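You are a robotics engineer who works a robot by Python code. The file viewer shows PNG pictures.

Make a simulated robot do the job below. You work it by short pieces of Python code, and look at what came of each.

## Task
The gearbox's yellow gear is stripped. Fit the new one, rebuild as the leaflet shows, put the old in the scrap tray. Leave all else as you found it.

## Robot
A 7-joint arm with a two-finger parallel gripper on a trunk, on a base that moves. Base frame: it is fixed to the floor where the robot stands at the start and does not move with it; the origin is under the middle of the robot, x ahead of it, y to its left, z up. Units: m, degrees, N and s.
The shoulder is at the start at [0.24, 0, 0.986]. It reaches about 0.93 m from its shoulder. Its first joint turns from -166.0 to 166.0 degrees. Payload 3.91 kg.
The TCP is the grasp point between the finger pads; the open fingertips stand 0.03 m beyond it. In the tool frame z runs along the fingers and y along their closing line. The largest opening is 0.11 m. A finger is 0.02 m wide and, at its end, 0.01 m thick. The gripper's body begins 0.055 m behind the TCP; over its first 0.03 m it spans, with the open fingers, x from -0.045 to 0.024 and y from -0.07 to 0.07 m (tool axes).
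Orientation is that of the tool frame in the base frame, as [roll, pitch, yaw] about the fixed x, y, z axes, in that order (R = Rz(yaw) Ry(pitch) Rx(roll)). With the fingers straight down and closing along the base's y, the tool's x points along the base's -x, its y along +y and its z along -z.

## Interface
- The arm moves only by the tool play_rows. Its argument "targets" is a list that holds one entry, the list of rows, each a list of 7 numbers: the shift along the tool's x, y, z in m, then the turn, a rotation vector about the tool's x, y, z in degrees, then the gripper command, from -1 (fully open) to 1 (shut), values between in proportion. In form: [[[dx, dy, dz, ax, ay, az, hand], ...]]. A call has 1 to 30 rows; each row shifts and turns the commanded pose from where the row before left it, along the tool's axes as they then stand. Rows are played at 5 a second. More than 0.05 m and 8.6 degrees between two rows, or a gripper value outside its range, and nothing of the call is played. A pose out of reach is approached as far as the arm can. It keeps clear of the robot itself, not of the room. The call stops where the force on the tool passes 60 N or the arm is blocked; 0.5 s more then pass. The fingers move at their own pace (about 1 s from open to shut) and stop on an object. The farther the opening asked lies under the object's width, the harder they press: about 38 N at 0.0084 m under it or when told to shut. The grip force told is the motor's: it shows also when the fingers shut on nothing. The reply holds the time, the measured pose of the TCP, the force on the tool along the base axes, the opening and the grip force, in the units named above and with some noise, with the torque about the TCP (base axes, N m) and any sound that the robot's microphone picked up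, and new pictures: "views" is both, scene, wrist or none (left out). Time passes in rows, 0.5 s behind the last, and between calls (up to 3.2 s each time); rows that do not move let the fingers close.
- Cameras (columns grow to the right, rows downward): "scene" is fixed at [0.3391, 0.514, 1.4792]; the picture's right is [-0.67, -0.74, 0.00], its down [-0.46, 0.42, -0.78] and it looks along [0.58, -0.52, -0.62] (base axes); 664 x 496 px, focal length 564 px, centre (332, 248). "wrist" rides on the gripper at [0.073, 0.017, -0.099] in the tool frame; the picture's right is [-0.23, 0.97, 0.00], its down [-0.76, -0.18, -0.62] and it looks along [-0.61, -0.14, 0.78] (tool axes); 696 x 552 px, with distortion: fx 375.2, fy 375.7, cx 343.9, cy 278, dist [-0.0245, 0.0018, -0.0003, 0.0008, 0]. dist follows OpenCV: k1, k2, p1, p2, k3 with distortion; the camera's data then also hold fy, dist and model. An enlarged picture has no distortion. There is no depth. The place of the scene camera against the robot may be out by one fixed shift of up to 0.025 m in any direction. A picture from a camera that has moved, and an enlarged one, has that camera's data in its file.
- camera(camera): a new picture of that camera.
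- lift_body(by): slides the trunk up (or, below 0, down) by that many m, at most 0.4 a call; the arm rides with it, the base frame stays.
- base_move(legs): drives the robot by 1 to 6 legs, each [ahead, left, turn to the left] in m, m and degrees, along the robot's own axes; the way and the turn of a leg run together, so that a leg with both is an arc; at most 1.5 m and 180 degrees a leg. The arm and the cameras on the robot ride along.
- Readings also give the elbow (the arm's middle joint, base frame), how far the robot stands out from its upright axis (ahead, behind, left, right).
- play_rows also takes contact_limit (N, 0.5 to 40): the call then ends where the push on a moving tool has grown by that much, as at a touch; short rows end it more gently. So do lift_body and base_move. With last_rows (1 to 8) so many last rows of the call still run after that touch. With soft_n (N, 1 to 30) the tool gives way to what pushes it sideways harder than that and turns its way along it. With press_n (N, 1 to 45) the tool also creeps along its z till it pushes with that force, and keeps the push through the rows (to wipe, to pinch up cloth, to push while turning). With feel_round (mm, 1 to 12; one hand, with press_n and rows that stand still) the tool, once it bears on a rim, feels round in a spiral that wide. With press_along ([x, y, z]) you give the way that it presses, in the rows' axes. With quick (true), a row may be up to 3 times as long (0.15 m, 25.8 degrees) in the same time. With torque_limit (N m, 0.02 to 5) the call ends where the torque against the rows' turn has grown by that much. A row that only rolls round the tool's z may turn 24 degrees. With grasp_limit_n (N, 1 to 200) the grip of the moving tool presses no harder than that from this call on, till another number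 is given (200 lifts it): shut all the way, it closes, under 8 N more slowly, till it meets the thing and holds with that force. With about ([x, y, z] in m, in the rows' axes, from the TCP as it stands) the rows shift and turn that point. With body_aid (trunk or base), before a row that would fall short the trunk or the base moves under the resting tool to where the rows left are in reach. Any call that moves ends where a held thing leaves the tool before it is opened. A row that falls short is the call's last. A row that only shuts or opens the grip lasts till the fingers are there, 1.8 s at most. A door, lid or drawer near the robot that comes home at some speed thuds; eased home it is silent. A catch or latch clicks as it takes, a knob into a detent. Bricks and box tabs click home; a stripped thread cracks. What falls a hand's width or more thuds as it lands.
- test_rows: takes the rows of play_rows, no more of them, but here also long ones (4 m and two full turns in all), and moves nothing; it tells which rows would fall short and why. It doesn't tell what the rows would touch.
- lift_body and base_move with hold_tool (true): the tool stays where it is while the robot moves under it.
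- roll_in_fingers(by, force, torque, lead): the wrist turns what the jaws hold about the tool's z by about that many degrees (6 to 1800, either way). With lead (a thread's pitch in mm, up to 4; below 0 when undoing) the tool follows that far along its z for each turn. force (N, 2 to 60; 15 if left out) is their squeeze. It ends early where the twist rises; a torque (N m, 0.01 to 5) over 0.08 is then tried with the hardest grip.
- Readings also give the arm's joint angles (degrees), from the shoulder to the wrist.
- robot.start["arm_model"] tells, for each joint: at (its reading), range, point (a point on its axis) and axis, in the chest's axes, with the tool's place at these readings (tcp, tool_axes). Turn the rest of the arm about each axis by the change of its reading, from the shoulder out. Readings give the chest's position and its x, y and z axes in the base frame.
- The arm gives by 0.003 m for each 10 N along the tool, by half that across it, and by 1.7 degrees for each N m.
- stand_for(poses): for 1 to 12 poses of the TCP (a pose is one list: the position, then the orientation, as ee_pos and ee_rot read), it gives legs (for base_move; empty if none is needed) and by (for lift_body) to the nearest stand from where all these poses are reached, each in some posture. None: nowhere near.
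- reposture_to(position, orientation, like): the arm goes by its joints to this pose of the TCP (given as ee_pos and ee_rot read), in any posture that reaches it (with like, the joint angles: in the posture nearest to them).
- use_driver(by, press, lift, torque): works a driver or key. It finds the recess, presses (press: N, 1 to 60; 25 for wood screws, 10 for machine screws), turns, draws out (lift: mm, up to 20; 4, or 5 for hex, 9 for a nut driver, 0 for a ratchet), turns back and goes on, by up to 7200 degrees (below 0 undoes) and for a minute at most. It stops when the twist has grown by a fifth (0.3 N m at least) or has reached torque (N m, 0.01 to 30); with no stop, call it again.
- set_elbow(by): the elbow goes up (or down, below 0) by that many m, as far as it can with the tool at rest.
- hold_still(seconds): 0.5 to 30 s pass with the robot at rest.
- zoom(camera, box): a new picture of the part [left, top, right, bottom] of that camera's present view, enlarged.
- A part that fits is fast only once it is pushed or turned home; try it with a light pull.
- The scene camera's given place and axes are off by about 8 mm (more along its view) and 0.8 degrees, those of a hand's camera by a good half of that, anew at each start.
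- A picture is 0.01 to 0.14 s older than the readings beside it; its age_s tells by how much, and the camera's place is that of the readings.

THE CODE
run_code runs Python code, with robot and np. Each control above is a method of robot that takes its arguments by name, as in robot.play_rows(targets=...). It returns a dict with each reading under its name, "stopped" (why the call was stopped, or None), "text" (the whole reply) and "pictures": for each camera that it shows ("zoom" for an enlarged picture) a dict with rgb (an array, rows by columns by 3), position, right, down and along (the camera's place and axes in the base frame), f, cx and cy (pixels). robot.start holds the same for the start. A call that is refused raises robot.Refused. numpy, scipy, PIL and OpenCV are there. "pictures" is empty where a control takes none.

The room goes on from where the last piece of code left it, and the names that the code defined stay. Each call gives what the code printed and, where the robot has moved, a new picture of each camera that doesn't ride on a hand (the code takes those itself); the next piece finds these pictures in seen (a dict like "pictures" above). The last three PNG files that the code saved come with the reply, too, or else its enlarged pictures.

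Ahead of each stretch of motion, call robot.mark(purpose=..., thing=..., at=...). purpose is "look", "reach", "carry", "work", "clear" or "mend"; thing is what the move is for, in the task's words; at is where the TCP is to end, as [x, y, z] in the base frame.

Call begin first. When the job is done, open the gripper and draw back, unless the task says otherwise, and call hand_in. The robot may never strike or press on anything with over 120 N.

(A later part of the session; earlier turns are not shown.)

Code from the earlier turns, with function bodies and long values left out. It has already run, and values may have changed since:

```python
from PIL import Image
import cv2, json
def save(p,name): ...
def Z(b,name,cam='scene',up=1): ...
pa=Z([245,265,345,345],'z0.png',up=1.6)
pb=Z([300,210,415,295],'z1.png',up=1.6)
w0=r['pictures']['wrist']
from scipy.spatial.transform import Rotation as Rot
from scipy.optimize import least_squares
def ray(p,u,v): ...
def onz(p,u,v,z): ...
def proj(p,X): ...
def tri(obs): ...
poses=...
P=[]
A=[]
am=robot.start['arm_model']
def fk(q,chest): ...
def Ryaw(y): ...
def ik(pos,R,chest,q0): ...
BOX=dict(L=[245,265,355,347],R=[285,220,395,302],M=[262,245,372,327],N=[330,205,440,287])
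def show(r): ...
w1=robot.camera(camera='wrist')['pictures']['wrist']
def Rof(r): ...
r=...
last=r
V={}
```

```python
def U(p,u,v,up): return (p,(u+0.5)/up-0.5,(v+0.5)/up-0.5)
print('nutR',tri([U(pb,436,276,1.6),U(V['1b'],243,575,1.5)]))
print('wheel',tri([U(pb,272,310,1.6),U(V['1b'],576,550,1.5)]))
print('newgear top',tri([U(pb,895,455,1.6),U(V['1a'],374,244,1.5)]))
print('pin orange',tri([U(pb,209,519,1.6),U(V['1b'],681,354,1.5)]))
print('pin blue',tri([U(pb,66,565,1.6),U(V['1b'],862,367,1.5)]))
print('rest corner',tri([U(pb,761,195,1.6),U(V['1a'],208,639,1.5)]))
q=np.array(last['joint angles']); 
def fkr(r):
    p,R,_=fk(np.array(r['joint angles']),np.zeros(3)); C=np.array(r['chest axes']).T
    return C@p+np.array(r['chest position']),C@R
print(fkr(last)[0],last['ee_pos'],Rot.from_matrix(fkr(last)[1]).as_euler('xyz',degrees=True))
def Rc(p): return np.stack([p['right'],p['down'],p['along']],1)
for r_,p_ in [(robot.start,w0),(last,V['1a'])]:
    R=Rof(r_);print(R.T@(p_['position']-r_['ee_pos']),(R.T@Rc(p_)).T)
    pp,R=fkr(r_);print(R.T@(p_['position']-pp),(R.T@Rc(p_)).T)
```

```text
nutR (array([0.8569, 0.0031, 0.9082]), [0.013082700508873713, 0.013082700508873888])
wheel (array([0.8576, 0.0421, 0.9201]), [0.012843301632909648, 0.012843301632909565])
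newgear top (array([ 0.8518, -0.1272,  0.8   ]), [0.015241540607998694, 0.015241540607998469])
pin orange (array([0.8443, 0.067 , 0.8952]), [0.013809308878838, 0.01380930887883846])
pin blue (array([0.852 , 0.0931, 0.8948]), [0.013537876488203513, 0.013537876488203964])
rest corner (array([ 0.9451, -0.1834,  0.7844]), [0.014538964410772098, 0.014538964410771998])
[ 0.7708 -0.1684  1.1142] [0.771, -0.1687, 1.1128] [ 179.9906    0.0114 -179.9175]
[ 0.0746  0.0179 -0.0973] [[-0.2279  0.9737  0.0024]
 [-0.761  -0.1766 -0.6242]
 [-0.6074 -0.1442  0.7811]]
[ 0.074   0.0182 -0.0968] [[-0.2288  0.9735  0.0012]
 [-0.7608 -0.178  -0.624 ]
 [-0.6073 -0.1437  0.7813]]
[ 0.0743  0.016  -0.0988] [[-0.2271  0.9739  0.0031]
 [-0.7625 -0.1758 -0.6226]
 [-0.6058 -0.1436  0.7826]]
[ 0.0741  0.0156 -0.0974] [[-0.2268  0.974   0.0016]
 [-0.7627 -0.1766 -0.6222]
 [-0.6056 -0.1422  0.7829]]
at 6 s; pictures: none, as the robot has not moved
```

```python
LOG=[]
def g_of(gap): return float(np.clip(1-2*gap/0.11,-1,1))
class S: pass
S.p=np.array(last['ee_pos']);S.R=Rof(last);S.g=-1.0;S.last=last
def rows_from(poses,gs,p=None,R=None):
    p=S.p if p is None else p; R=S.R if R is None else R
    rows=[]
    for (p2,R2),g in zip(poses,gs):
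        rows.append([*map(float,R.T@(p2-p)),*map(float,Rot.from_matrix(R.T@R2).as_rotvec(degrees=True)),float(g)]);p,R=p2,R2
    return rows
def play(poses,gs,quiet=False,**kw):
    rows=rows_from(poses,gs)
    r=robot.play_rows(targets=[rows],**kw)
    S.p,S.R=np.array(poses[-1][0]),poses[-1][1];S.g=gs[-1];S.last=r
    LOG.append((S.p.copy(),S.R.copy(),{k:v for k,v in r.items() if k!='pictures'}))
    if not quiet:
        show(r);print('   cmd',S.p,'err mm',(np.array(r['ee_pos'])-S.p)*1000,'fk err',((fkr(r)[0]-S.p)*1000).round(1),'q',r['joint angles'])
    return r
def line(p1,R1=None,step=0.03,astep=8,n=None,p0=None,R0=None):
    p0=S.p if p0 is None else p0;R0=S.R if R0 is None else R0
    R1=R0 if R1 is None else R1;p1=np.array(p1,float)
    rv=Rot.from_matrix(R0.T@R1).as_rotvec()
    if n is None: n=max(1,int(np.ceil(max(np.linalg.norm(p1-p0)/step,np.degrees(np.linalg.norm(rv))/astep)-1e-9)))
    return [(p0+(p1-p0)*t,R0@Rot.from_rotvec(rv*t).as_matrix()) for t in np.arange(1,n+1)/n]
VIEWS={}
def snap(name,tiles=True):
    d=dict(r={k:v for k,v in S.last.items() if k!='pictures'},cmd=(S.p.copy(),S.R.copy()))
    d['full']=robot.camera(camera='wrist')['pictures']['wrist']
    if tiles:
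        # undistorted 3x mosaic of the useful part of the picture
        f=375.2*3;cx,cy=343.9*3,278*3
        M=np.zeros((1104,2088,3),np.uint8)
        for y0 in (0,170):
            for x0 in (0,220,440):
                p=robot.zoom(camera='wrist',box=[x0,y0,x0+256,y0+203])['pictures']['zoom']
                s=f/p['f'];A=np.array([[s,0,cx-s*p['cx']],[0,s,cy-s*p['cy']]])
                W=cv2.warpAffine(p['rgb'],A,(2088,1104),flags=cv2.INTER_CUBIC)
                m=cv2.erode(cv2.warpAffine(np.ones(p['rgb'].shape[:2],np.uint8),A,(2088,1104),flags=cv2.INTER_NEAREST),np.ones((5,5)))>0
                M[m]=W[m]
        d['mos']=dict(p,rgb=M,f=f,cx=cx,cy=cy)
    VIEWS[name]=d;return d
snap('v1')
robot.mark(purpose='reach',thing='gearbox wheel',at=[0.82,-0.06,1.07])
ps=line([0.82,-0.06,1.07],Ryaw(-132));r=play(ps,[-1]*len(ps))
d=snap('v2');save(d['mos'],'w.png')
```

```text
{'stopped': None, 'ee_pos': [0.8195, -0.0615, 1.0703], 'ee_rot': [180.0, -0.5, -131.9], 'force': [0.1, -0.5, 0.3], 'ft_torque': [0.03, 0.0, 0.0], 'finger_gap': 0.1099, 'grip_force': 0.1}
   >> joints allow a turn about the tool's z of: [70.0, -180.0]
   cmd [ 0.82 -0.06  1.07] err mm [-0.5 -1.5  0.3] fk err [-0.   0.2  1. ] q [76.5, 101.3, -67.5, 127.8, 113.1, -100.5, 7.7]
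at 8 s; pictures: scene
```

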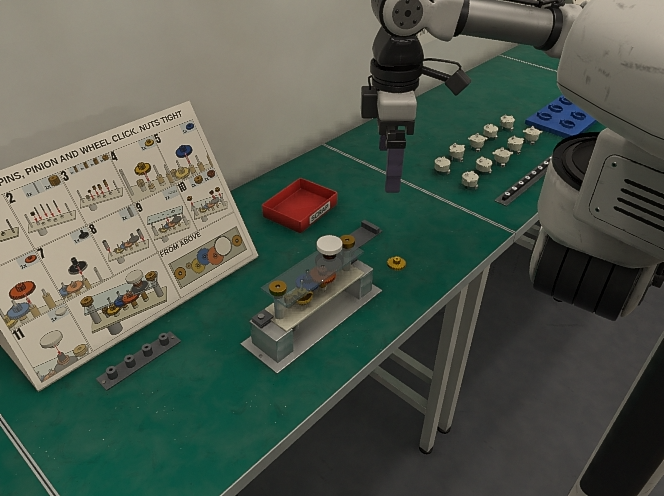

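View /workdir/runs/start0/w.png

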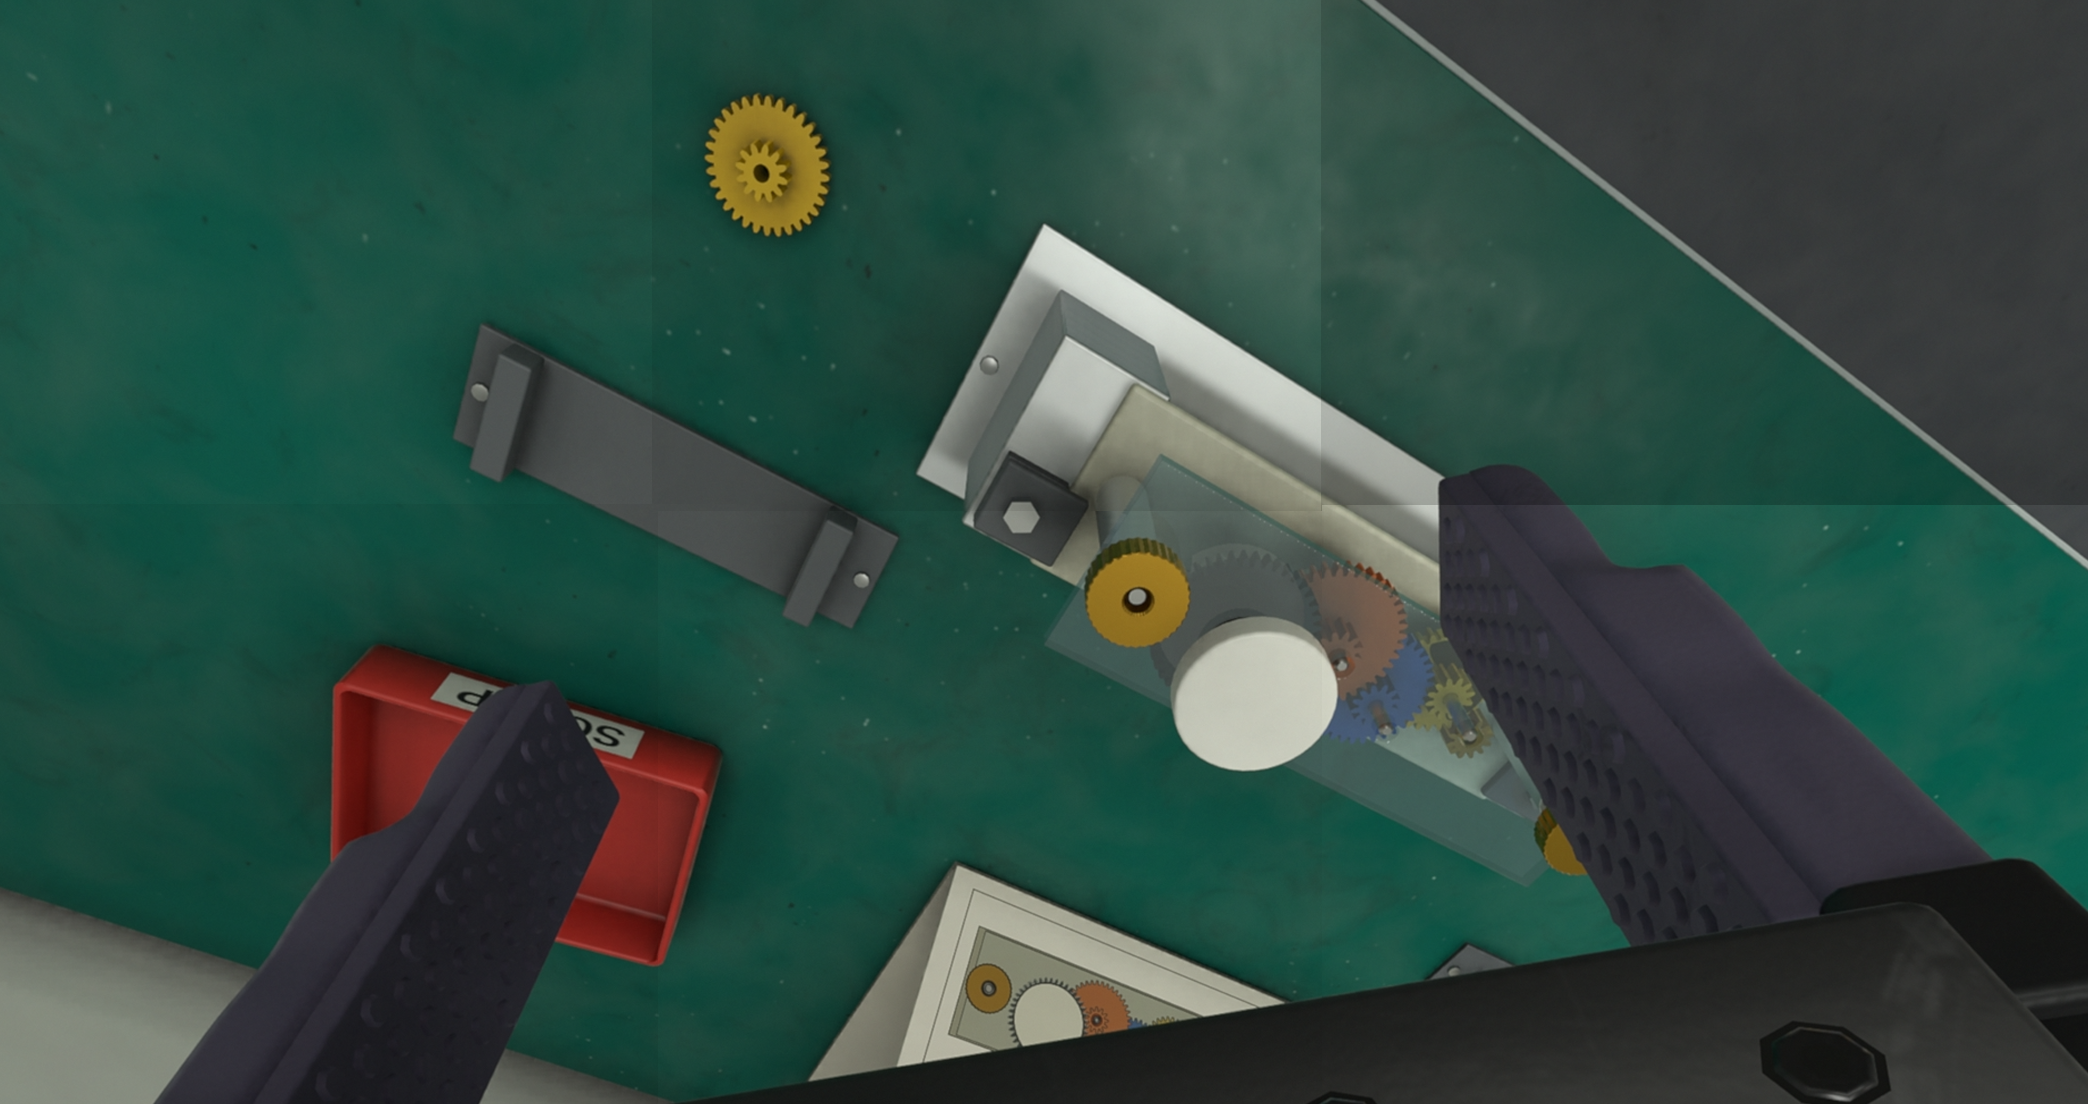

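```python
r=robot.hold_still(seconds=0.5);show(r);print(r['joint angles'],fkr(r)[0],Rot.from_matrix(fkr(r)[1]).as_euler('xyz',degrees=True),r['chest position'],r['chest axes'])
p=robot.camera(camera='wrist')['pictures']['wrist']
for r_,p_ in [(VIEWS['v2']['r'],VIEWS['v2']['mos']),(r,p)]:
    R=Rof(r_);print(R.T@(p_['position']-r_['ee_pos']),(R.T@Rc(p_)).T)
a=cv2.cvtColor(p['rgb'],cv2.COLOR_RGB2GRAY).astype(np.float32)[20:250,130:470];b=cv2.cvtColor(VIEWS['v2']['full']['rgb'],cv2.COLOR_RGB2GRAY).astype(np.float32)[20:250,130:470]
print(cv2.phaseCorrelate(a,b))
m2=VIEWS['v2']['mos']
print('nutR',tri([(m2,1138,600),U(V['1b'],243,575,1.5)]))
print('wheel',tri([(m2,1255,701),U(V['1b'],576,550,1.5)]))
print('newgear top',tri([(m2,761,173),U(V['1a'],374,244,1.5)]))
print('rest corner',tri([(m2,483,326),U(V['1a'],208,639,1.5)]))
print('speck',tri([(m2,726,351),U(V['1a'],454,444,1.5)]))
```

```text
{'stopped': None, 'ee_pos': [0.8195, -0.0614, 1.0703], 'ee_rot': [-179.9, -0.3, -132.0], 'force': [-0.7, -0.1, 0.2], 'ft_torque': [-0.01, -0.01, 0.0], 'finger_gap': 0.1099, 'grip_force': 0.0}
   >> mean force: [0.25, -0.22, 0.16]
[76.5, 101.3, -67.5, 127.9, 113.1, -100.5, 7.8] [ 0.8196 -0.0595  1.0707] [ 179.9742   -0.3799 -131.9593] [0.3819, 0.0013, 1.1151] [[1.0, 0.0018, 0.0], [-0.0018, 1.0, 0.0], [0.0, 0.0, 1.0]]
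[ 0.0725  0.0186 -0.0974] [[-0.227   0.9739 -0.0005]
 [-0.7608 -0.1776 -0.6243]
 [-0.608  -0.1414  0.7812]]
[ 0.0723  0.0184 -0.0976] [[-0.2272  0.9739 -0.0016]
 [-0.7621 -0.1788 -0.6222]
 [-0.6061 -0.1401  0.7829]]
((-0.2656260886616053, 0.2748185213432919), 0.9444391056343361)
nutR (array([ 0.8503, -0.0005,  0.8971]), [0.0029557511635086267, 0.002955751163508695])
wheel (array([0.8543, 0.0432, 0.9023]), [0.0029295636075354994, 0.0029295636075356173])
newgear top (array([ 0.8405, -0.1353,  0.7987]), [0.0036815922914378105, 0.0036815922914377997])
rest corner (array([ 0.9283, -0.1885,  0.7939]), [0.003824678967226294, 0.0038246789672262563])
speck (array([ 0.8941, -0.1233,  0.7878]), [0.0038279938995923165, 0.003827993899591956])
at 8 s; pictures: scene
```

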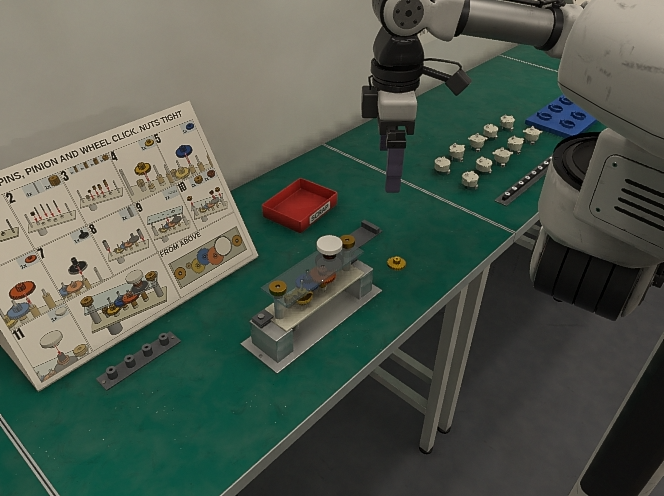

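```python
S.last=r;snap('v2')
robot.mark(purpose='reach',thing='gearbox wheel',at=[0.853,0.035,1.0])
ps=line([0.853,0.035,1.0],Ryaw(-85));ps+=ps[-1:]*2;r=play(ps,[-1]*len(ps))
d=snap('v3');save(d['mos'],'m.png')
```

```text
{'stopped': None, 'ee_pos': [0.8532, 0.0344, 1.0002], 'ee_rot': [-179.9, 0.1, -85.1], 'force': [-0.3, 0.0, -0.3], 'ft_torque': [0.02, -0.01, -0.02], 'finger_gap': 0.1099, 'grip_force': 0.0}
   >> mean force: [-0.24, 0.27, -0.35]
   >> joints allow a turn about the tool's z of: [200.0, -140.0]
   cmd [0.853 0.035 1.   ] err mm [ 0.2 -0.6  0.2] fk err [0.4 0.4 0.7] q [58.9, 94.8, -77.1, 127.2, 101.6, -97.1, -25.3]
at 10 s; pictures: scene
```

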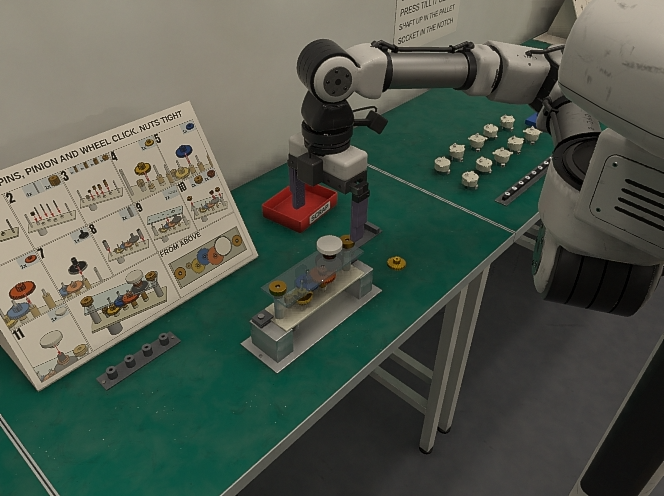

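View /workdir/runs/start0/m.png

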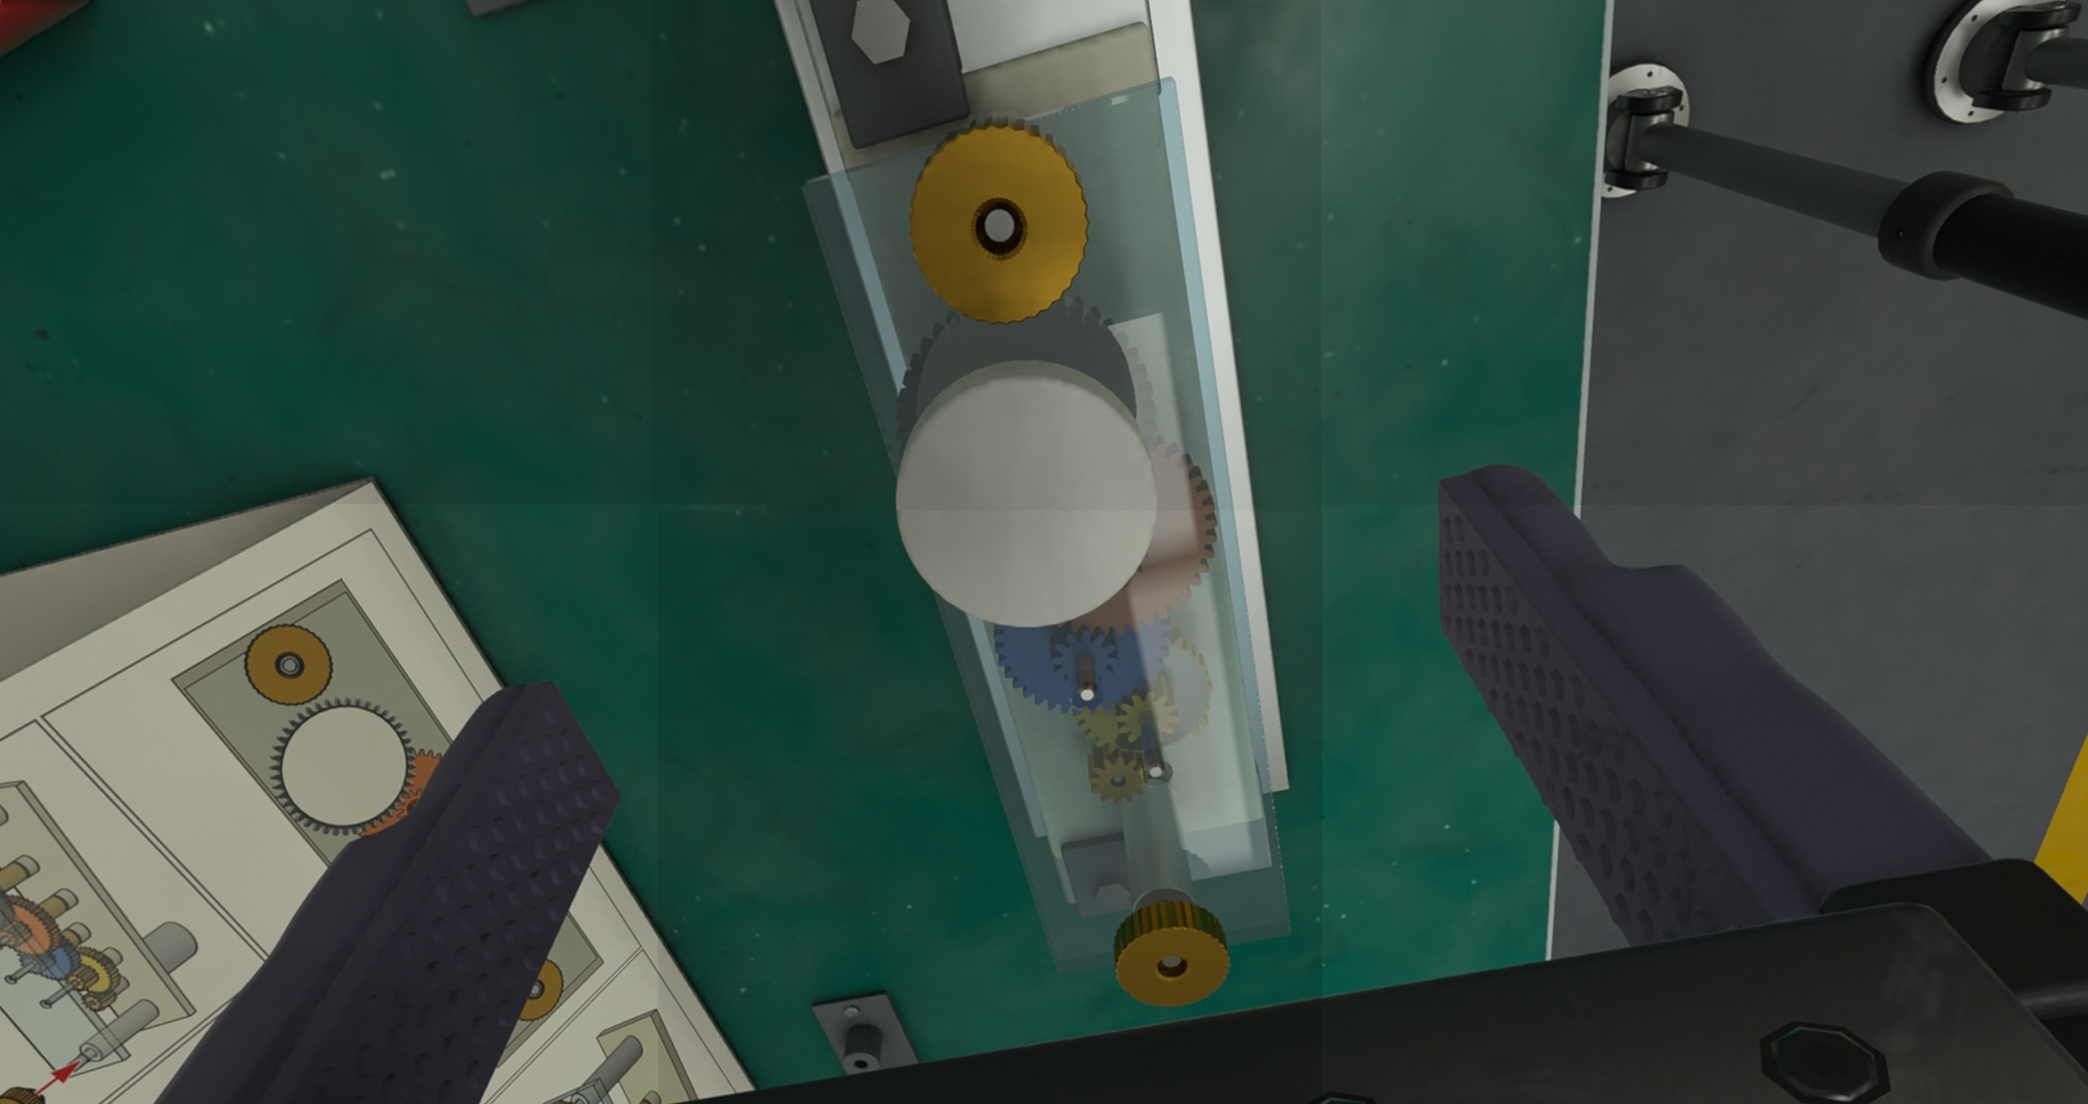

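```python
from scipy import ndimage as ndi
from scipy.spatial import cKDTree
def scene_mosaic(k=4,xs=(60,215,370),ys=(180,295)):
    f=563.9*k;cx,cy=(332-xs[0])*k,(248-ys[0])*k;Wd,H=int((xs[-1]-xs[0]+166)*k),int((ys[-1]-ys[0]+124)*k)
    M=np.zeros((H,Wd,3),np.uint8)
    for y0 in ys:
        for x0 in xs:
            p=robot.zoom(camera='scene',box=[x0,y0,x0+166,y0+124])['pictures']['zoom']
            s=f/p['f'];A=np.array([[s,0,cx-s*p['cx']],[0,s,cy-s*p['cy']]])
            W=cv2.warpAffine(p['rgb'],A,(Wd,H),flags=cv2.INTER_CUBIC)
            m=cv2.erode(cv2.warpAffine(np.ones(p['rgb'].shape[:2],np.uint8),A,(Wd,H),flags=cv2.INTER_NEAREST),np.ones((5,5)))>0
            M[m]=W[m]
    return dict(p,rgb=M,f=f,cx=cx,cy=cy)
sm=scene_mosaic(ys=(170,270,370))
def greenmask(rgb,er=15):
    a=cv2.GaussianBlur(rgb.astype(np.float32),(0,0),1.5)
    m=((a[...,1]>a[...,0]*1.18+4)&(a[...,1]>a[...,2]*1.08)&(a[...,2]>a[...,0])).astype(np.uint8)
    m=cv2.morphologyEx(m,cv2.MORPH_CLOSE,np.ones((13,13)))
    return cv2.erode(m,np.ones((er,er)),borderValue=0)>0
def specks(p,s=2.2,th=2.2):
    g=p['rgb'].astype(np.float32).mean(2)
    D=cv2.GaussianBlur(g,(0,0),s)-cv2.GaussianBlur(g,(0,0),s*2.2)
    m=greenmask(p['rgb'],21);out=[]
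    for sg in (1,-1):
        E=D*sg
        ys,xs=np.nonzero((E==ndi.maximum_filter(E,11))&(E>th)&m)
        for y,x in zip(ys,xs):
            gx,gy=(E[y,x+1]-E[y,x-1])/2,(E[y+1,x]-E[y-1,x])/2
            H=np.array([[E[y,x+1]+E[y,x-1]-2*E[y,x],(E[y+1,x+1]+E[y-1,x-1]-E[y+1,x-1]-E[y-1,x+1])/4],[0,E[y+1,x]+E[y-1,x]-2*E[y,x]]]);H[1,0]=H[0,1]
            ev=np.linalg.eigvalsh(H)
            if ev[1]>=0 or ev[0]/ev[1]>4: continue
            dd=-np.linalg.solve(H,[gx,gy]);out.append([x+dd[0],y+dd[1],sg*E[y,x]])
    return np.array(out)
def onzs(p,uv,z):
    d=np.outer((uv[:,0]-p['cx'])/p['f'],p['right'])+np.outer((uv[:,1]-p['cy'])/p['f'],p['down'])+p['along']
    return p['position']+d*((z-p['position'][2])/d[:,2])[:,None]
CAM={k:VIEWS[k]['mos'] for k in ['v1','v2','v3']};CAM['s']=sm
SP={k:specks(p,s=1.8 if k in('v1','s') else 2.2,th=1.6 if k!='s' else 2.0) for k,p in CAM.items()}
print({k:len(v) for k,v in SP.items()})
XY={k:onzs(CAM[k],SP[k],0.78)[:,:2] for k in CAM}
def match(A,B,sa,sb,maxd=0.05,tol=0.003):
    D=(B[None]-A[:,None]);ok=(np.linalg.norm(D,axis=2)<maxd)&(sa[:,None]*sb[None]>0)
    d=D[ok];t=cKDTree(d);c=np.array([len(x) for x in t.query_ball_point(d,tol)]);sh=d[c.argmax()]
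    A2=A+sh;tb=cKDTree(B)
    for tl in (0.004,0.004,0.003,0.002,0.0015):
        dist,j=tb.query(A2);i=np.nonzero((dist<tl)&(sa*sb[j]>0))[0]
        H,inl=cv2.findHomography(A[i]*1000,B[j[i]]*1000,cv2.RANSAC,0.6)
        A2=cv2.perspectiveTransform(A[None]*1000,H)[0]/1000
    dist,j=tb.query(A2);i=np.nonzero((dist<0.0006)&(sa*sb[j]>0))[0]
    return i,j[i],sh,np.sqrt((dist[i]**2).mean())
MT={}
for a,b in [('v1','v2'),('v3','v2'),('s','v2'),('s','v3'),('s','v1')]:
    i,j,sh,e=match(XY[a],XY[b],SP[a][:,2],SP[b][:,2]);MT[a,b]=(i,j);print(a,b,len(i),sh,e*1000)
```

```text
{'v1': 156, 'v2': 140, 'v3': 107, 's': 125}
v1 v2 72 [ 0.0075 -0.0041] 0.10003057543917336
v3 v2 54 [-0.0055 -0.    ] 0.11297335687639538
s v2 61 [-0.0307 -0.0045] 0.11086565616728569
s v3 41 [-0.0295 -0.004 ] 0.12817900037917848
s v1 53 [-0.0344 -0.0012] 0.09571470196328101
at 10 s; pictures: 087_zoom.png, 088_zoom.png, 089_zoom.png
```

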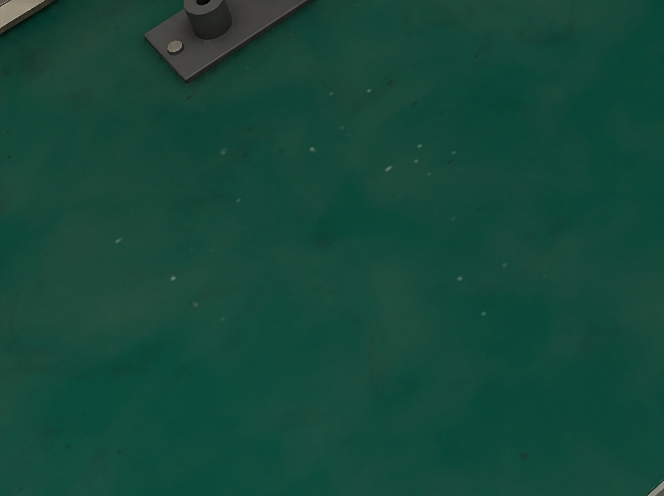

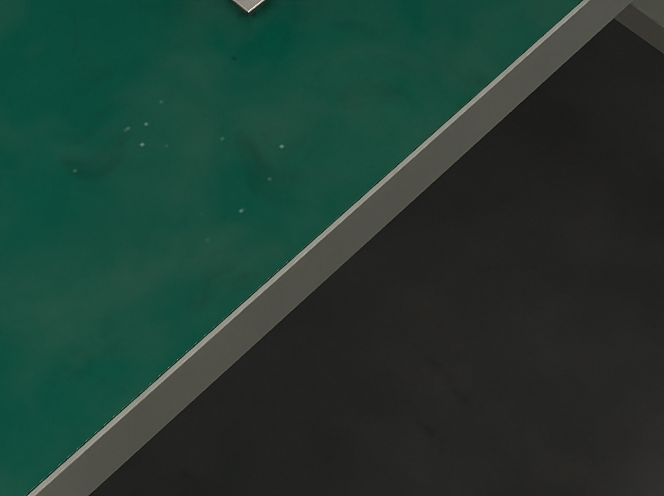

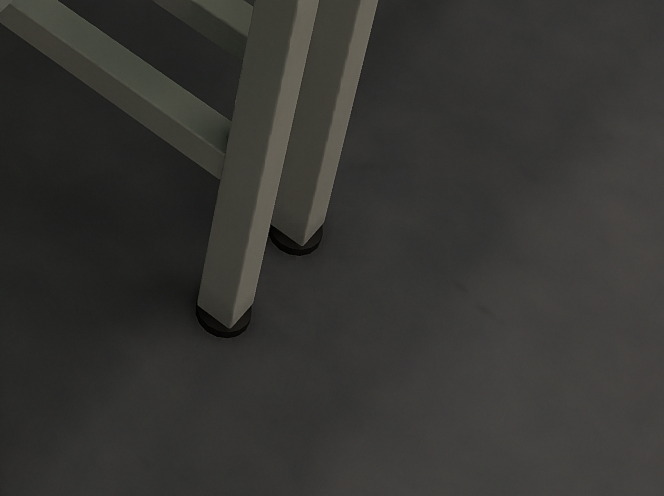

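```python
from scipy.sparse import lil_matrix
def orth(M):
    u,_,vt=np.linalg.svd(M);return u@vt
def setpose(p,pos,R): return dict(p,position=np.array(pos),right=R[:,0],down=R[:,1],along=R[:,2])
# tracks by union-find
def tracks_from(MT):
    par={}
    def fd(x):
        par.setdefault(x,x)
        while par[x]!=x: x=par[x]
        return x
    for (a,b),(i,j) in MT.items():
        for ii,jj in zip(i,j): par[fd((a,ii))]=fd((b,jj))
    T={}
    for x in list(par): T.setdefault(fd(x),[]).append(x)
    return [t for t in T.values() if len({k for k,_ in t})==len(t)]
def nominal():
    ts=[];Rs=[]
    for k,d in VIEWS.items():
        R=Rof(d['r']);ts.append(R.T@(d['full']['position']-d['r']['ee_pos']));Rs.append(R.T@Rc(d['full']))
    return np.mean(ts,0),orth(np.mean(Rs,0))
def BA(TR,zprior=None,extra=None,verbose=True):
    keys=list(CAM);t0,R0=nominal();n=len(keys)
    obs={k:([],[]) for k in keys}
    P0=[]
    for ti,t in enumerate(TR):
        P0.append(np.mean([onzs(CAM[k],SP[k][i:i+1],ZT)[0,:2] for k,i in t if k!='s'],0))
        for k,i in t: obs[k][0].append(ti);obs[k][1].append(SP[k][i,:2])
    obs={k:(np.array(a,int),np.array(b).reshape(-1,2)) for k,(a,b) in obs.items()}
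    P0=np.array(P0)
    def unpack(x):
        he=(t0+x[:3]*1e-3,Rot.from_rotvec(x[3:6]*1e-3).as_matrix()@R0);z=ZT+x[6]*1e-3
        cs={k:setpose(CAM[k],CAM[k]['position']+x[7+6*i:10+6*i]*1e-3,Rot.from_rotvec(x[10+6*i:13+6*i]*1e-3).as_matrix()@orth(Rc(CAM[k]))) for i,k in enumerate(keys)}
        P=np.c_[P0+x[7+6*n:].reshape(-1,2)*1e-3,np.full(len(P0),z)]
        return he,z,cs,P
    def toolres(k,he,cs):
        r=VIEWS[k]['r'];Rt=Rc(cs[k])@he[1].T;pt=cs[k]['position']-Rt@he[0]
        return (pt-r['ee_pos'])*1000,Rot.from_matrix(Rt@Rof(r).T).as_rotvec(degrees=True)
    def f(x):
        he,z,cs,P=unpack(x);res=[x[:3]/3.5,x[3:6]/7]
        for k in keys:
            e=(proj(cs[k],P[obs[k][0]])-obs[k][1]).ravel()/0.35
            res.append(e/(1+(e/2)**2)**0.25)
            if k!='s':
                a,b=toolres(k,he,cs);res+= [a/0.6,b/0.1]
        if zprior is not None: res.append([(z-zprior)/0.0003])
        if extra is not None: res.append(extra(he))
        return np.concatenate(res)
    s=least_squares(f,np.zeros(7+6*n+2*len(P0)),method='lm',max_nfev=20000)
    he,z,cs,P=unpack(s.x)
    if verbose:
        cov=np.linalg.inv(s.jac.T@s.jac)
        print('he',he[0],s.x[:6],'z',z,'sd',np.sqrt(np.diag(cov))[:7])
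        for k in keys:
            e=proj(cs[k],P[obs[k][0]])-obs[k][1];print(k,len(e),'rms',np.sqrt((e**2).mean()).round(2),*( [v.round(2) for v in toolres(k,he,cs)] if k!='s' else [cs[k]['position']]))
    return he,z,cs,P
ZT=0.78
TR=tracks_from(MT)
HE,ZT,CAM,MAP=BA(TR)
tc=setpose(CAM['v3'],HE[0],HE[1])
def onplane(p,u,v,ax,val):
    o,d=ray(p,u,v);return o+d*(val-o[ax])/d[ax]
for uv,y in [((1440,481),.055),((1443,622),.055),((552,682),-.055),((619,797),-.055)]:
    print(onplane(tc,*uv,1,y)*1000,onplane(tc,*uv,2,0.03)*1000)
```

```text
he [ 0.0677  0.0215 -0.0984] [-5.3485  4.3367 -0.1174 -4.9542 -8.2707 -1.469 ] z 0.8044861907952207 sd [0.906  0.9321 3.4989 1.0351 1.0531 6.3647 4.2565]
v1 88 rms 0.1 [-0.13 -0.19  0.21] [-0.11 -0.04 -0.09]
v2 113 rms 0.12 [ 0.32  0.51 -0.1 ] [ 0.07  0.04 -0.03]
v3 63 rms 0.11 [-0.18 -0.32 -0.11] [-0.05  0.04  0.12]
s 85 rms 0.1 [0.3328 0.4901 1.4782]
[11.5531 55.     21.2258] [ 7.4314 57.4596 30.    ]
[-5.5113 55.     20.1775] [-11.58    57.7778  30.    ]
[  7.6783 -55.      27.0325] [  6.2571 -56.8095  30.    ]
[-11.4286 -55.      27.1238] [-13.2429 -56.7526  30.    ]
at 10 s; pictures: none, as the robot has not moved
```

```python
fa=Z([450,135,580,238],'z0.png','wrist',1.0);fb=Z([100,205,230,308],'z1.png','wrist',1.0)
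fs=Z([275,160,385,250],'z2.png','scene',1.5)
```

```text
at 10 s; pictures: z0.png, z1.png, z2.png
```

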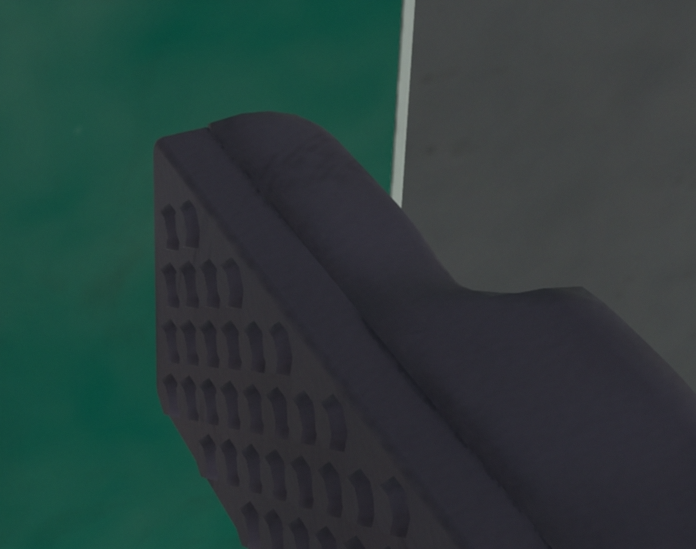

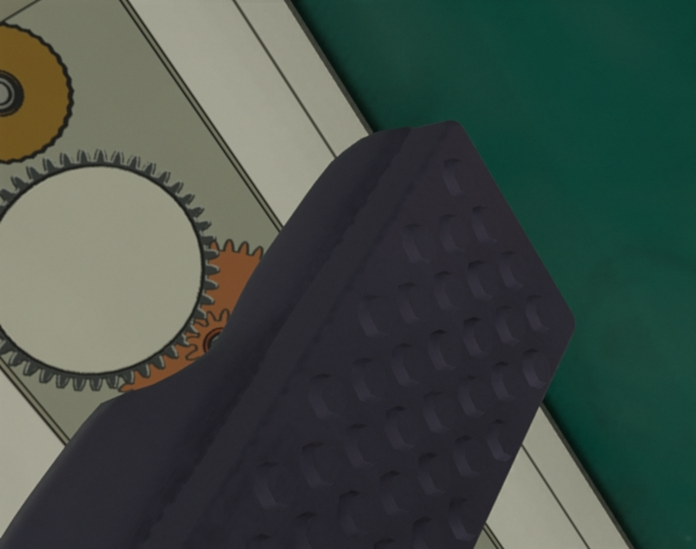

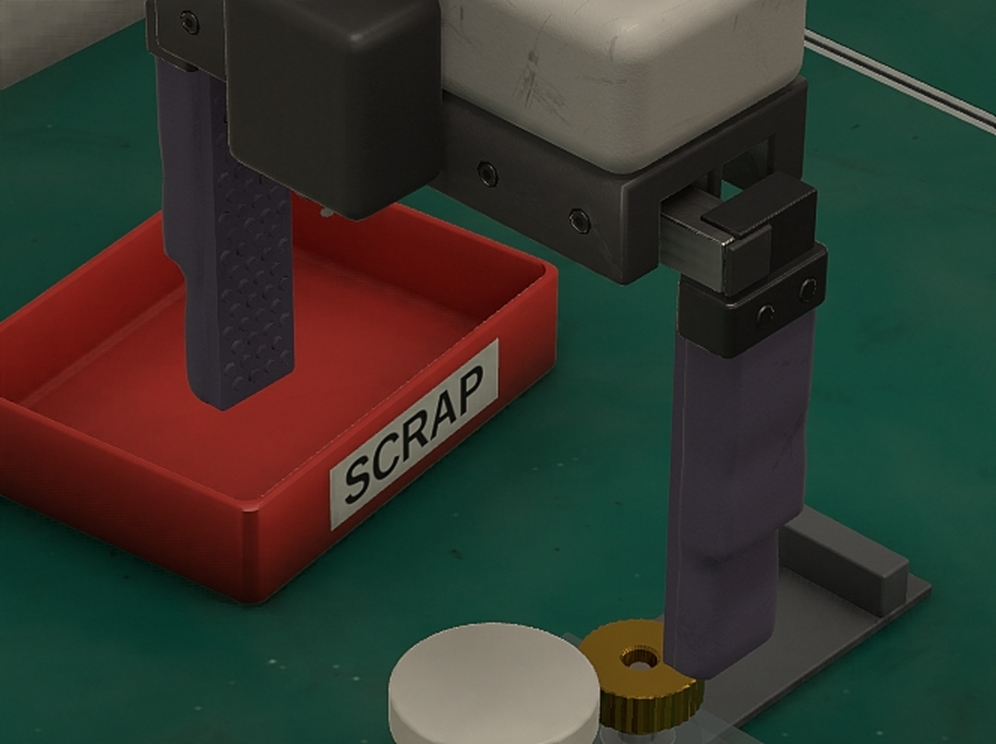

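```python
FING=[(fa,(155,139),(.01,.055,.03)),(fa,(157,398),(-.01,.055,.03)),(fb,(459,119),(.01,-.055,.03)),(fb,(577,325),(-.01,-.055,.03))]
def fextra(he):
    return np.concatenate([(proj(setpose(p,*he),np.array(X))[0]-uv)/4 for p,uv,X in FING])
HE,ZT,CAM,MAP=BA(TR,extra=fextra);print(fextra(HE)*4)
def cal(p,k): return setpose(p,CAM[k]['position'],Rc(CAM[k]))
def toolpose(c):
    Rt=Rc(c)@HE[1].T;return c['position']-Rt@HE[0],Rt
pt,Rt=toolpose(CAM['v3'])
for a,b in [((459,119),(293,370)),((577,325),(222,410))]:
    X,e=tri([(cal(fb,'v3'),*a),U(cal(fs,'s'),*b,1.5)]);print(Rt.T@(X-pt)*1000,np.array(e)*1000)
def T(name,obs):
    X,e=tri(obs);print(name,(X*1000).round(1),(np.array(e)*1000).round(2));return X
Pa,Pb=cal(pa,'s'),cal(pb,'s');A1,B1=cal(V['1a'],'v1'),cal(V['1b'],'v1');m2,m3=CAM['v2'],CAM['v3']
T('nutR',[(m2,1138,600),U(B1,243,575,1.5),(m3,999,228),U(Pb,436,276,1.6)])
T('studR',[(m2,1137,597),U(B1,235,568,1.5),(m3,999.5,225.5)])
T('nutL',[(m3,1172,967),U(Pa,358,211,1.6)])
T('wheel',[(m2,1255,701),U(B1,576,550,1.5),U(Pb,272,310,1.6)])
T('newgear',[(m2,761,173),U(A1,374,244,1.5),U(Pb,895,455,1.6)])
T('pinO',[U(Pb,209,519,1.6),U(B1,681,354,1.5),(m2,1342,665)])
T('pinB',[U(Pb,66,565,1.6),U(B1,862,367,1.5),(m3,1087,694)])
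T('pinY',[U(Pa,597,155,1.6),(m3,1156,772)])
T('coverRn',[U(Pb,592,383,1.6),(m3,1175,78),(m2,1161,457)])
T('coverLn',[U(Pa,447,405,1.6),(m3,1291,935)])
T('coverLf',[U(Pa,190,222,1.6),(m3,1058,974)])
T('coverRf',[(m3,803,185),(m2,1045,645),U(B1,128,733,1.5)])
```

```text
he [ 0.0683  0.0208 -0.0942] [-4.8023  3.6315  4.0329 -5.0964 -8.3534  5.4839] z 0.7987570708393275 sd [0.2349 0.284  0.3365 1.0238 1.051  2.3182 1.6092]
v1 88 rms 0.1 [-0.14 -0.    0.44] [-0.11 -0.04 -0.08]
v2 113 rms 0.12 [ 0.23  0.75 -0.07] [ 0.06  0.03 -0.03]
v3 63 rms 0.11 [-0.09 -0.75 -0.37] [-0.05  0.03  0.12]
s 85 rms 0.1 [0.335  0.495  1.4755]
[-1.7512 -2.302  -0.6128  6.4562 -2.4639 -5.2097  4.4384  2.0498]
[  8.8011 -56.0498  31.5375] [0.0618 0.0618]
[-10.3732 -55.8573  31.048 ] [0.0275 0.0275]
nutR [846.7  -4.1 918.3] [0.1  0.13 0.03 0.07]
studR [846.8  -3.9 915.9] [0.29 0.22 0.08]
nutL [832.9 147.2 917.9] [0.13 0.13]
wheel [848.2  32.8 929. ] [0.45 0.4  0.18]
newgear [ 841.4 -127.6  812.8] [0.1  0.15 0.05]
pinO [836.   57.5 904.1] [0.33 0.42 0.1 ]
pinB [843.7  82.6 903.4] [0.14 0.23 0.12]
pinY [831.7 103.5 903.7] [0. 0.]
coverRn [819.8 -16.7 903.9] [0.14 0.2  0.26]
coverLn [804.1 154.5 904.5] [0.14 0.14]
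coverLf [859.7 159.3 904.5] [0.03 0.03]
coverRf [874.9 -11.4 905.3] [0.12 0.29 0.29]
at 10 s; pictures: none, as the robot has not moved
```

```python
def circ(x,y,z,r,n=90):
    t=np.linspace(0,2*np.pi,n);return np.c_[x+r*np.cos(t),y+r*np.sin(t),np.full(n,z)]/1000
def overlay(p,curves,name,up=2,crop=None):
    im=p['rgb'];x0=y0=0
    if crop is not None:
        x0,y0,x1,y1=[int(c) for c in crop];x0=max(x0,0);y0=max(y0,0);im=im[y0:y1,x0:x1]
    im=cv2.resize(im,None,fx=up,fy=up,interpolation=cv2.INTER_CUBIC)
    im=(255*(im/255.)**0.75).astype(np.uint8)
    cols=[(255,0,0),(0,255,255),(255,0,255),(0,255,0),(255,255,0),(255,255,255)]
    for i,c in enumerate(curves):
        uv=(proj(p,c)-[x0,y0]+0.5)*up-0.5
        for u,v in uv: cv2.circle(im,(int(round(u*16)),int(round(v*16))),10 if len(uv)>1 else 35,cols[i%6],-1,cv2.LINE_AA,4)
    Image.fromarray(im).save(name)
def zfront(p,u,v,x,y,r,far=False):
    # height at which the ray through (u,v) meets the vertical cylinder (mm)
    o,d=ray(p,u,v);o=o*1000;q=o[:2]-[x,y];a=d[:2]@d[:2];b=q@d[:2];c=q@q-r*r
    t=(-b+(1 if far else -1)*np.sqrt(max(b*b-a*c,0)))/a;return round(o[2]+t*d[2],2)
def side(p,u,v,x,y):
    o,d=ray(p,u,v);o=o*1000;h=d[:2]/np.linalg.norm(d[:2]);q=np.array([x,y])-o[:2];return round(h[0]*q[1]-h[1]*q[0],2)
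print('wheel r',side(*U(Pb,155,325,1.6),848.2,32.8),side(*U(Pb,390,325,1.6),848.2,32.8))
print('wheel z',zfront(*U(Pb,272,381,1.6),848.2,32.8,19.7),zfront(*U(Pb,272,418,1.6),848.2,32.8,20),zfront(*U(Pb,272,238,1.6),848.2,32.8,19.7,True))
print('bush r',side(*U(Pb,209,420,1.6),848.2,32.8),side(*U(Pb,336,420,1.6),848.2,32.8))
print('bush z',[zfront(*U(Pb,272,v,1.6),848.2,32.8,11) for v in (442,461)])
print('nut r',side(*U(Pa,274,225,1.6),832.9,147.2),side(*U(Pa,448,215,1.6),832.9,147.2))
print('nut z',[zfront(*U(Pa,362,v,1.6),832.9,147.2,14) for v in (268,312)])
print('ng r',side(*U(Pb,806,492,1.6),841.4,-127.6),side(*U(Pb,977,492,1.6),841.4,-127.6))
print('ng z',[zfront(*U(Pb,890,v,1.6),841.4,-127.6,17) for v in (546,564)])
overlay(Pb,[circ(848.2,32.8,929,20),circ(848.2,32.8,920,20),circ(848.2,32.8,909,11),circ(848.2,32.8,905,11),circ(848.2,32.8,896,23),circ(836,57.5,888,21)],'z0.png',3,[40,130,340,450])
overlay(Pa,[circ(831.7,103.5,872,17),circ(831.7,103.5,881,7),circ(843.7,82.6,880,19),circ(843.7,82.6,889,7),circ(836,57.5,897,7),circ(836,57.5,888,21)],'z1.png',3,[250,0,600,290])
```

```text
wheel r -19.92 19.87
wheel z 929.69 921.98 929.34
bush r -10.8 11.03
bush z [np.float64(909.27), np.float64(905.05)]
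nut r -12.5 12.91
nut z [np.float64(919.66), np.float64(910.94)]
ng r -16.85 16.85
ng z [np.float64(803.65), np.float64(798.97)]
at 10 s; pictures: z0.png, z1.png
```

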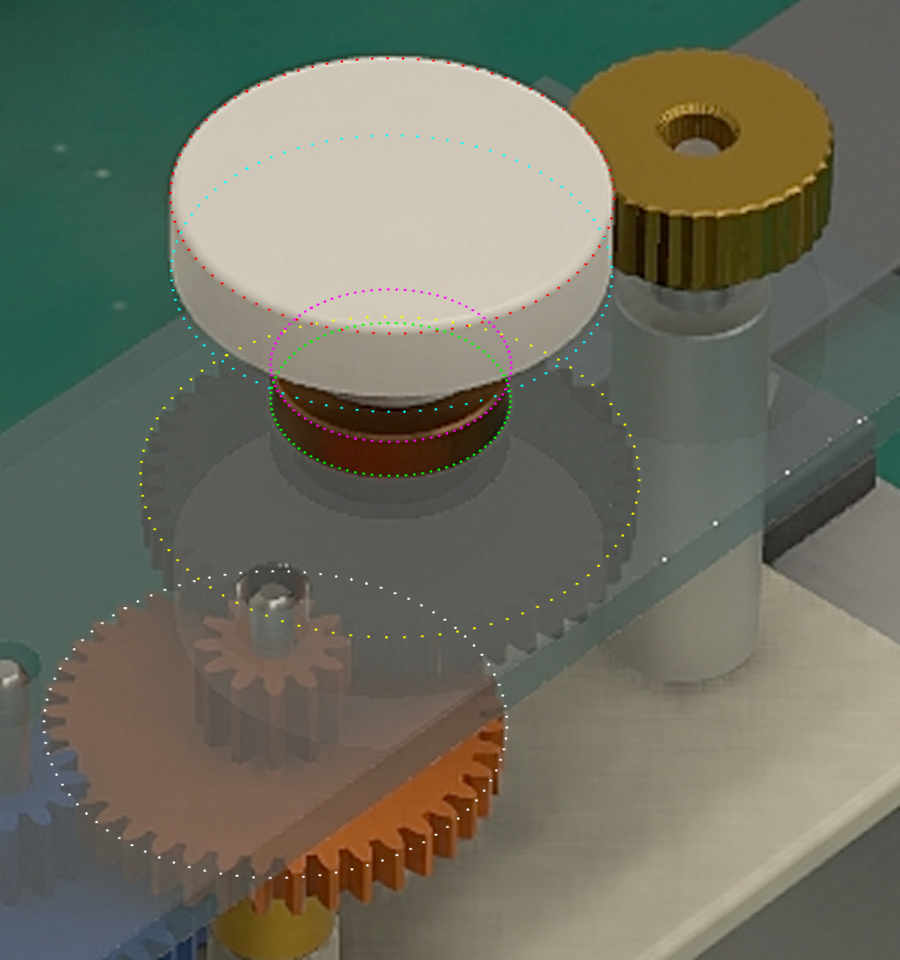

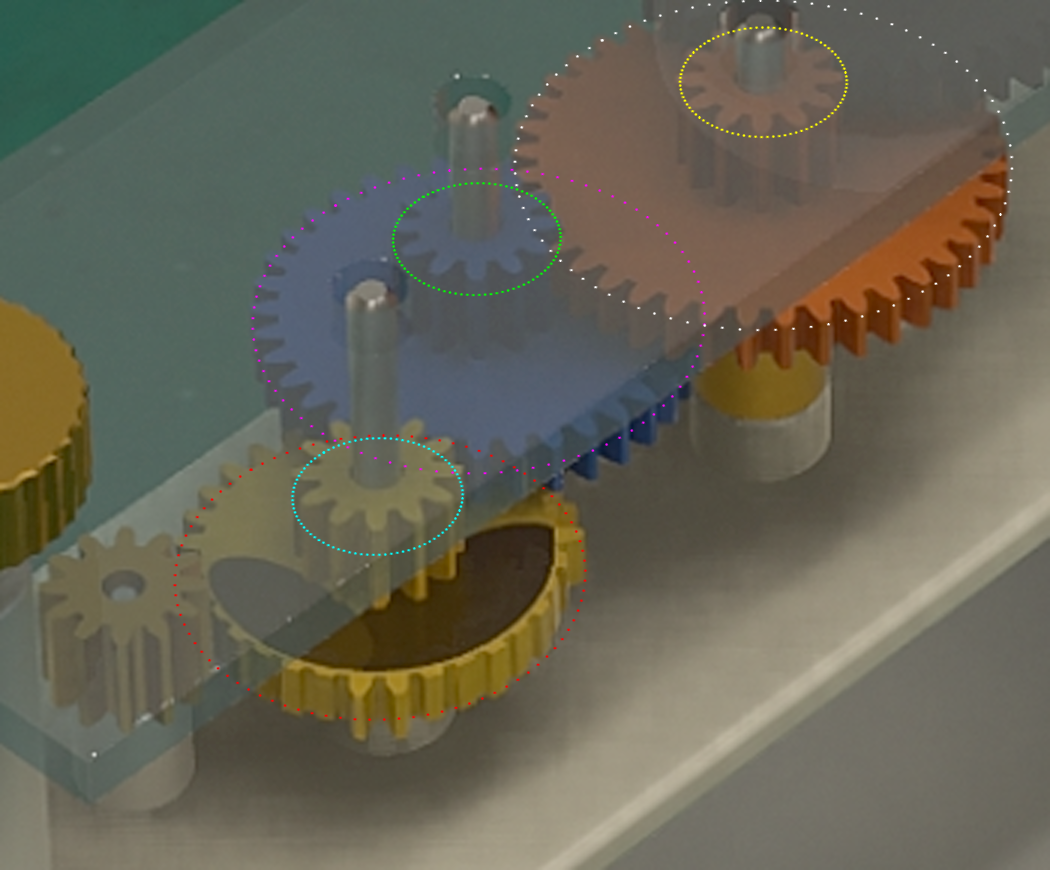

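```python
def ortho(p,z,xc,yc,w,h,res):
    # picture: right = -y, up = +x (as the robot sees the bench)
    us=(np.arange(int(w/res))-int(w/res)/2+.5)*res;vs=(np.arange(int(h/res))-int(h/res)/2+.5)*res
    Uu,Vv=np.meshgrid(us,vs);X=np.c_[xc-Vv.ravel(),yc-Uu.ravel(),np.full(Uu.size,z)]
    uv=proj(p,X).astype(np.float32).reshape(*Uu.shape,2)
    return cv2.remap(p['rgb'],uv[...,0],uv[...,1],cv2.INTER_CUBIC)
YAW=-84.8;RY=Ryaw(YAW)
PARK=dict(bush=(0.783,-0.098),nutR=(0.787,-0.143),nutL=(0.791,-0.188),blue=(0.796,-0.243),wheel=(0.802,-0.305),old=(0.846,-0.180),orange=(0.856,-0.235),black=(0.865,-0.295))
im=ortho(CAM['v1'],ZT,0.9,-0.15,0.5,0.45,0.0006)
for k,(x,y) in PARK.items():
    c=(int(im.shape[1]/2-(y+0.15)/0.0006),int(im.shape[0]/2-(x-0.9)/0.0006));cv2.circle(im,c,int(dict(bush=11,nutR=13,nutL=13,blue=19,wheel=20,old=17,orange=21,black=23)[k]/0.6),(255,255,255),1);cv2.putText(im,k,(c[0]-20,c[1]),0,0.45,(255,255,0),1)
Image.fromarray(im).save('z0.png')
for n,uv in dict(b1a=(505,354),b1b=(535,365),b1c=(501,481),b1d=(471,468),b2a=(829,520),b2b=(853,530),b2c=(808,627),b2d=(783,616)).items(): print(n,onz(m2,*uv,ZT+0.014))
T('blk',[(m2,505,354),U(Pb,735,168,1.6),U(A1,251,649,1.5)]);T('blk',[(m2,471,468),U(Pb,596,94,1.6),U(A1,295,788,1.5)])
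```

```text
b1a [ 0.9274 -0.1696  0.8128]
b1b [ 0.9255 -0.1612  0.8128]
b1c [ 0.9664 -0.158   0.8128]
b1d [ 0.9676 -0.1672  0.8128]
b2a [ 0.9188 -0.0655  0.8128]
b2b [ 0.9174 -0.0573  0.8128]
b2c [ 0.9576 -0.053   0.8128]
b2d [ 0.9587 -0.0621  0.8128]
blk [ 926.4 -169.5  815. ] [0.33 0.54 0.67]
blk [ 966.6 -166.9  814.3] [0.14 0.28 0.15]
at 10 s; pictures: z0.png
```

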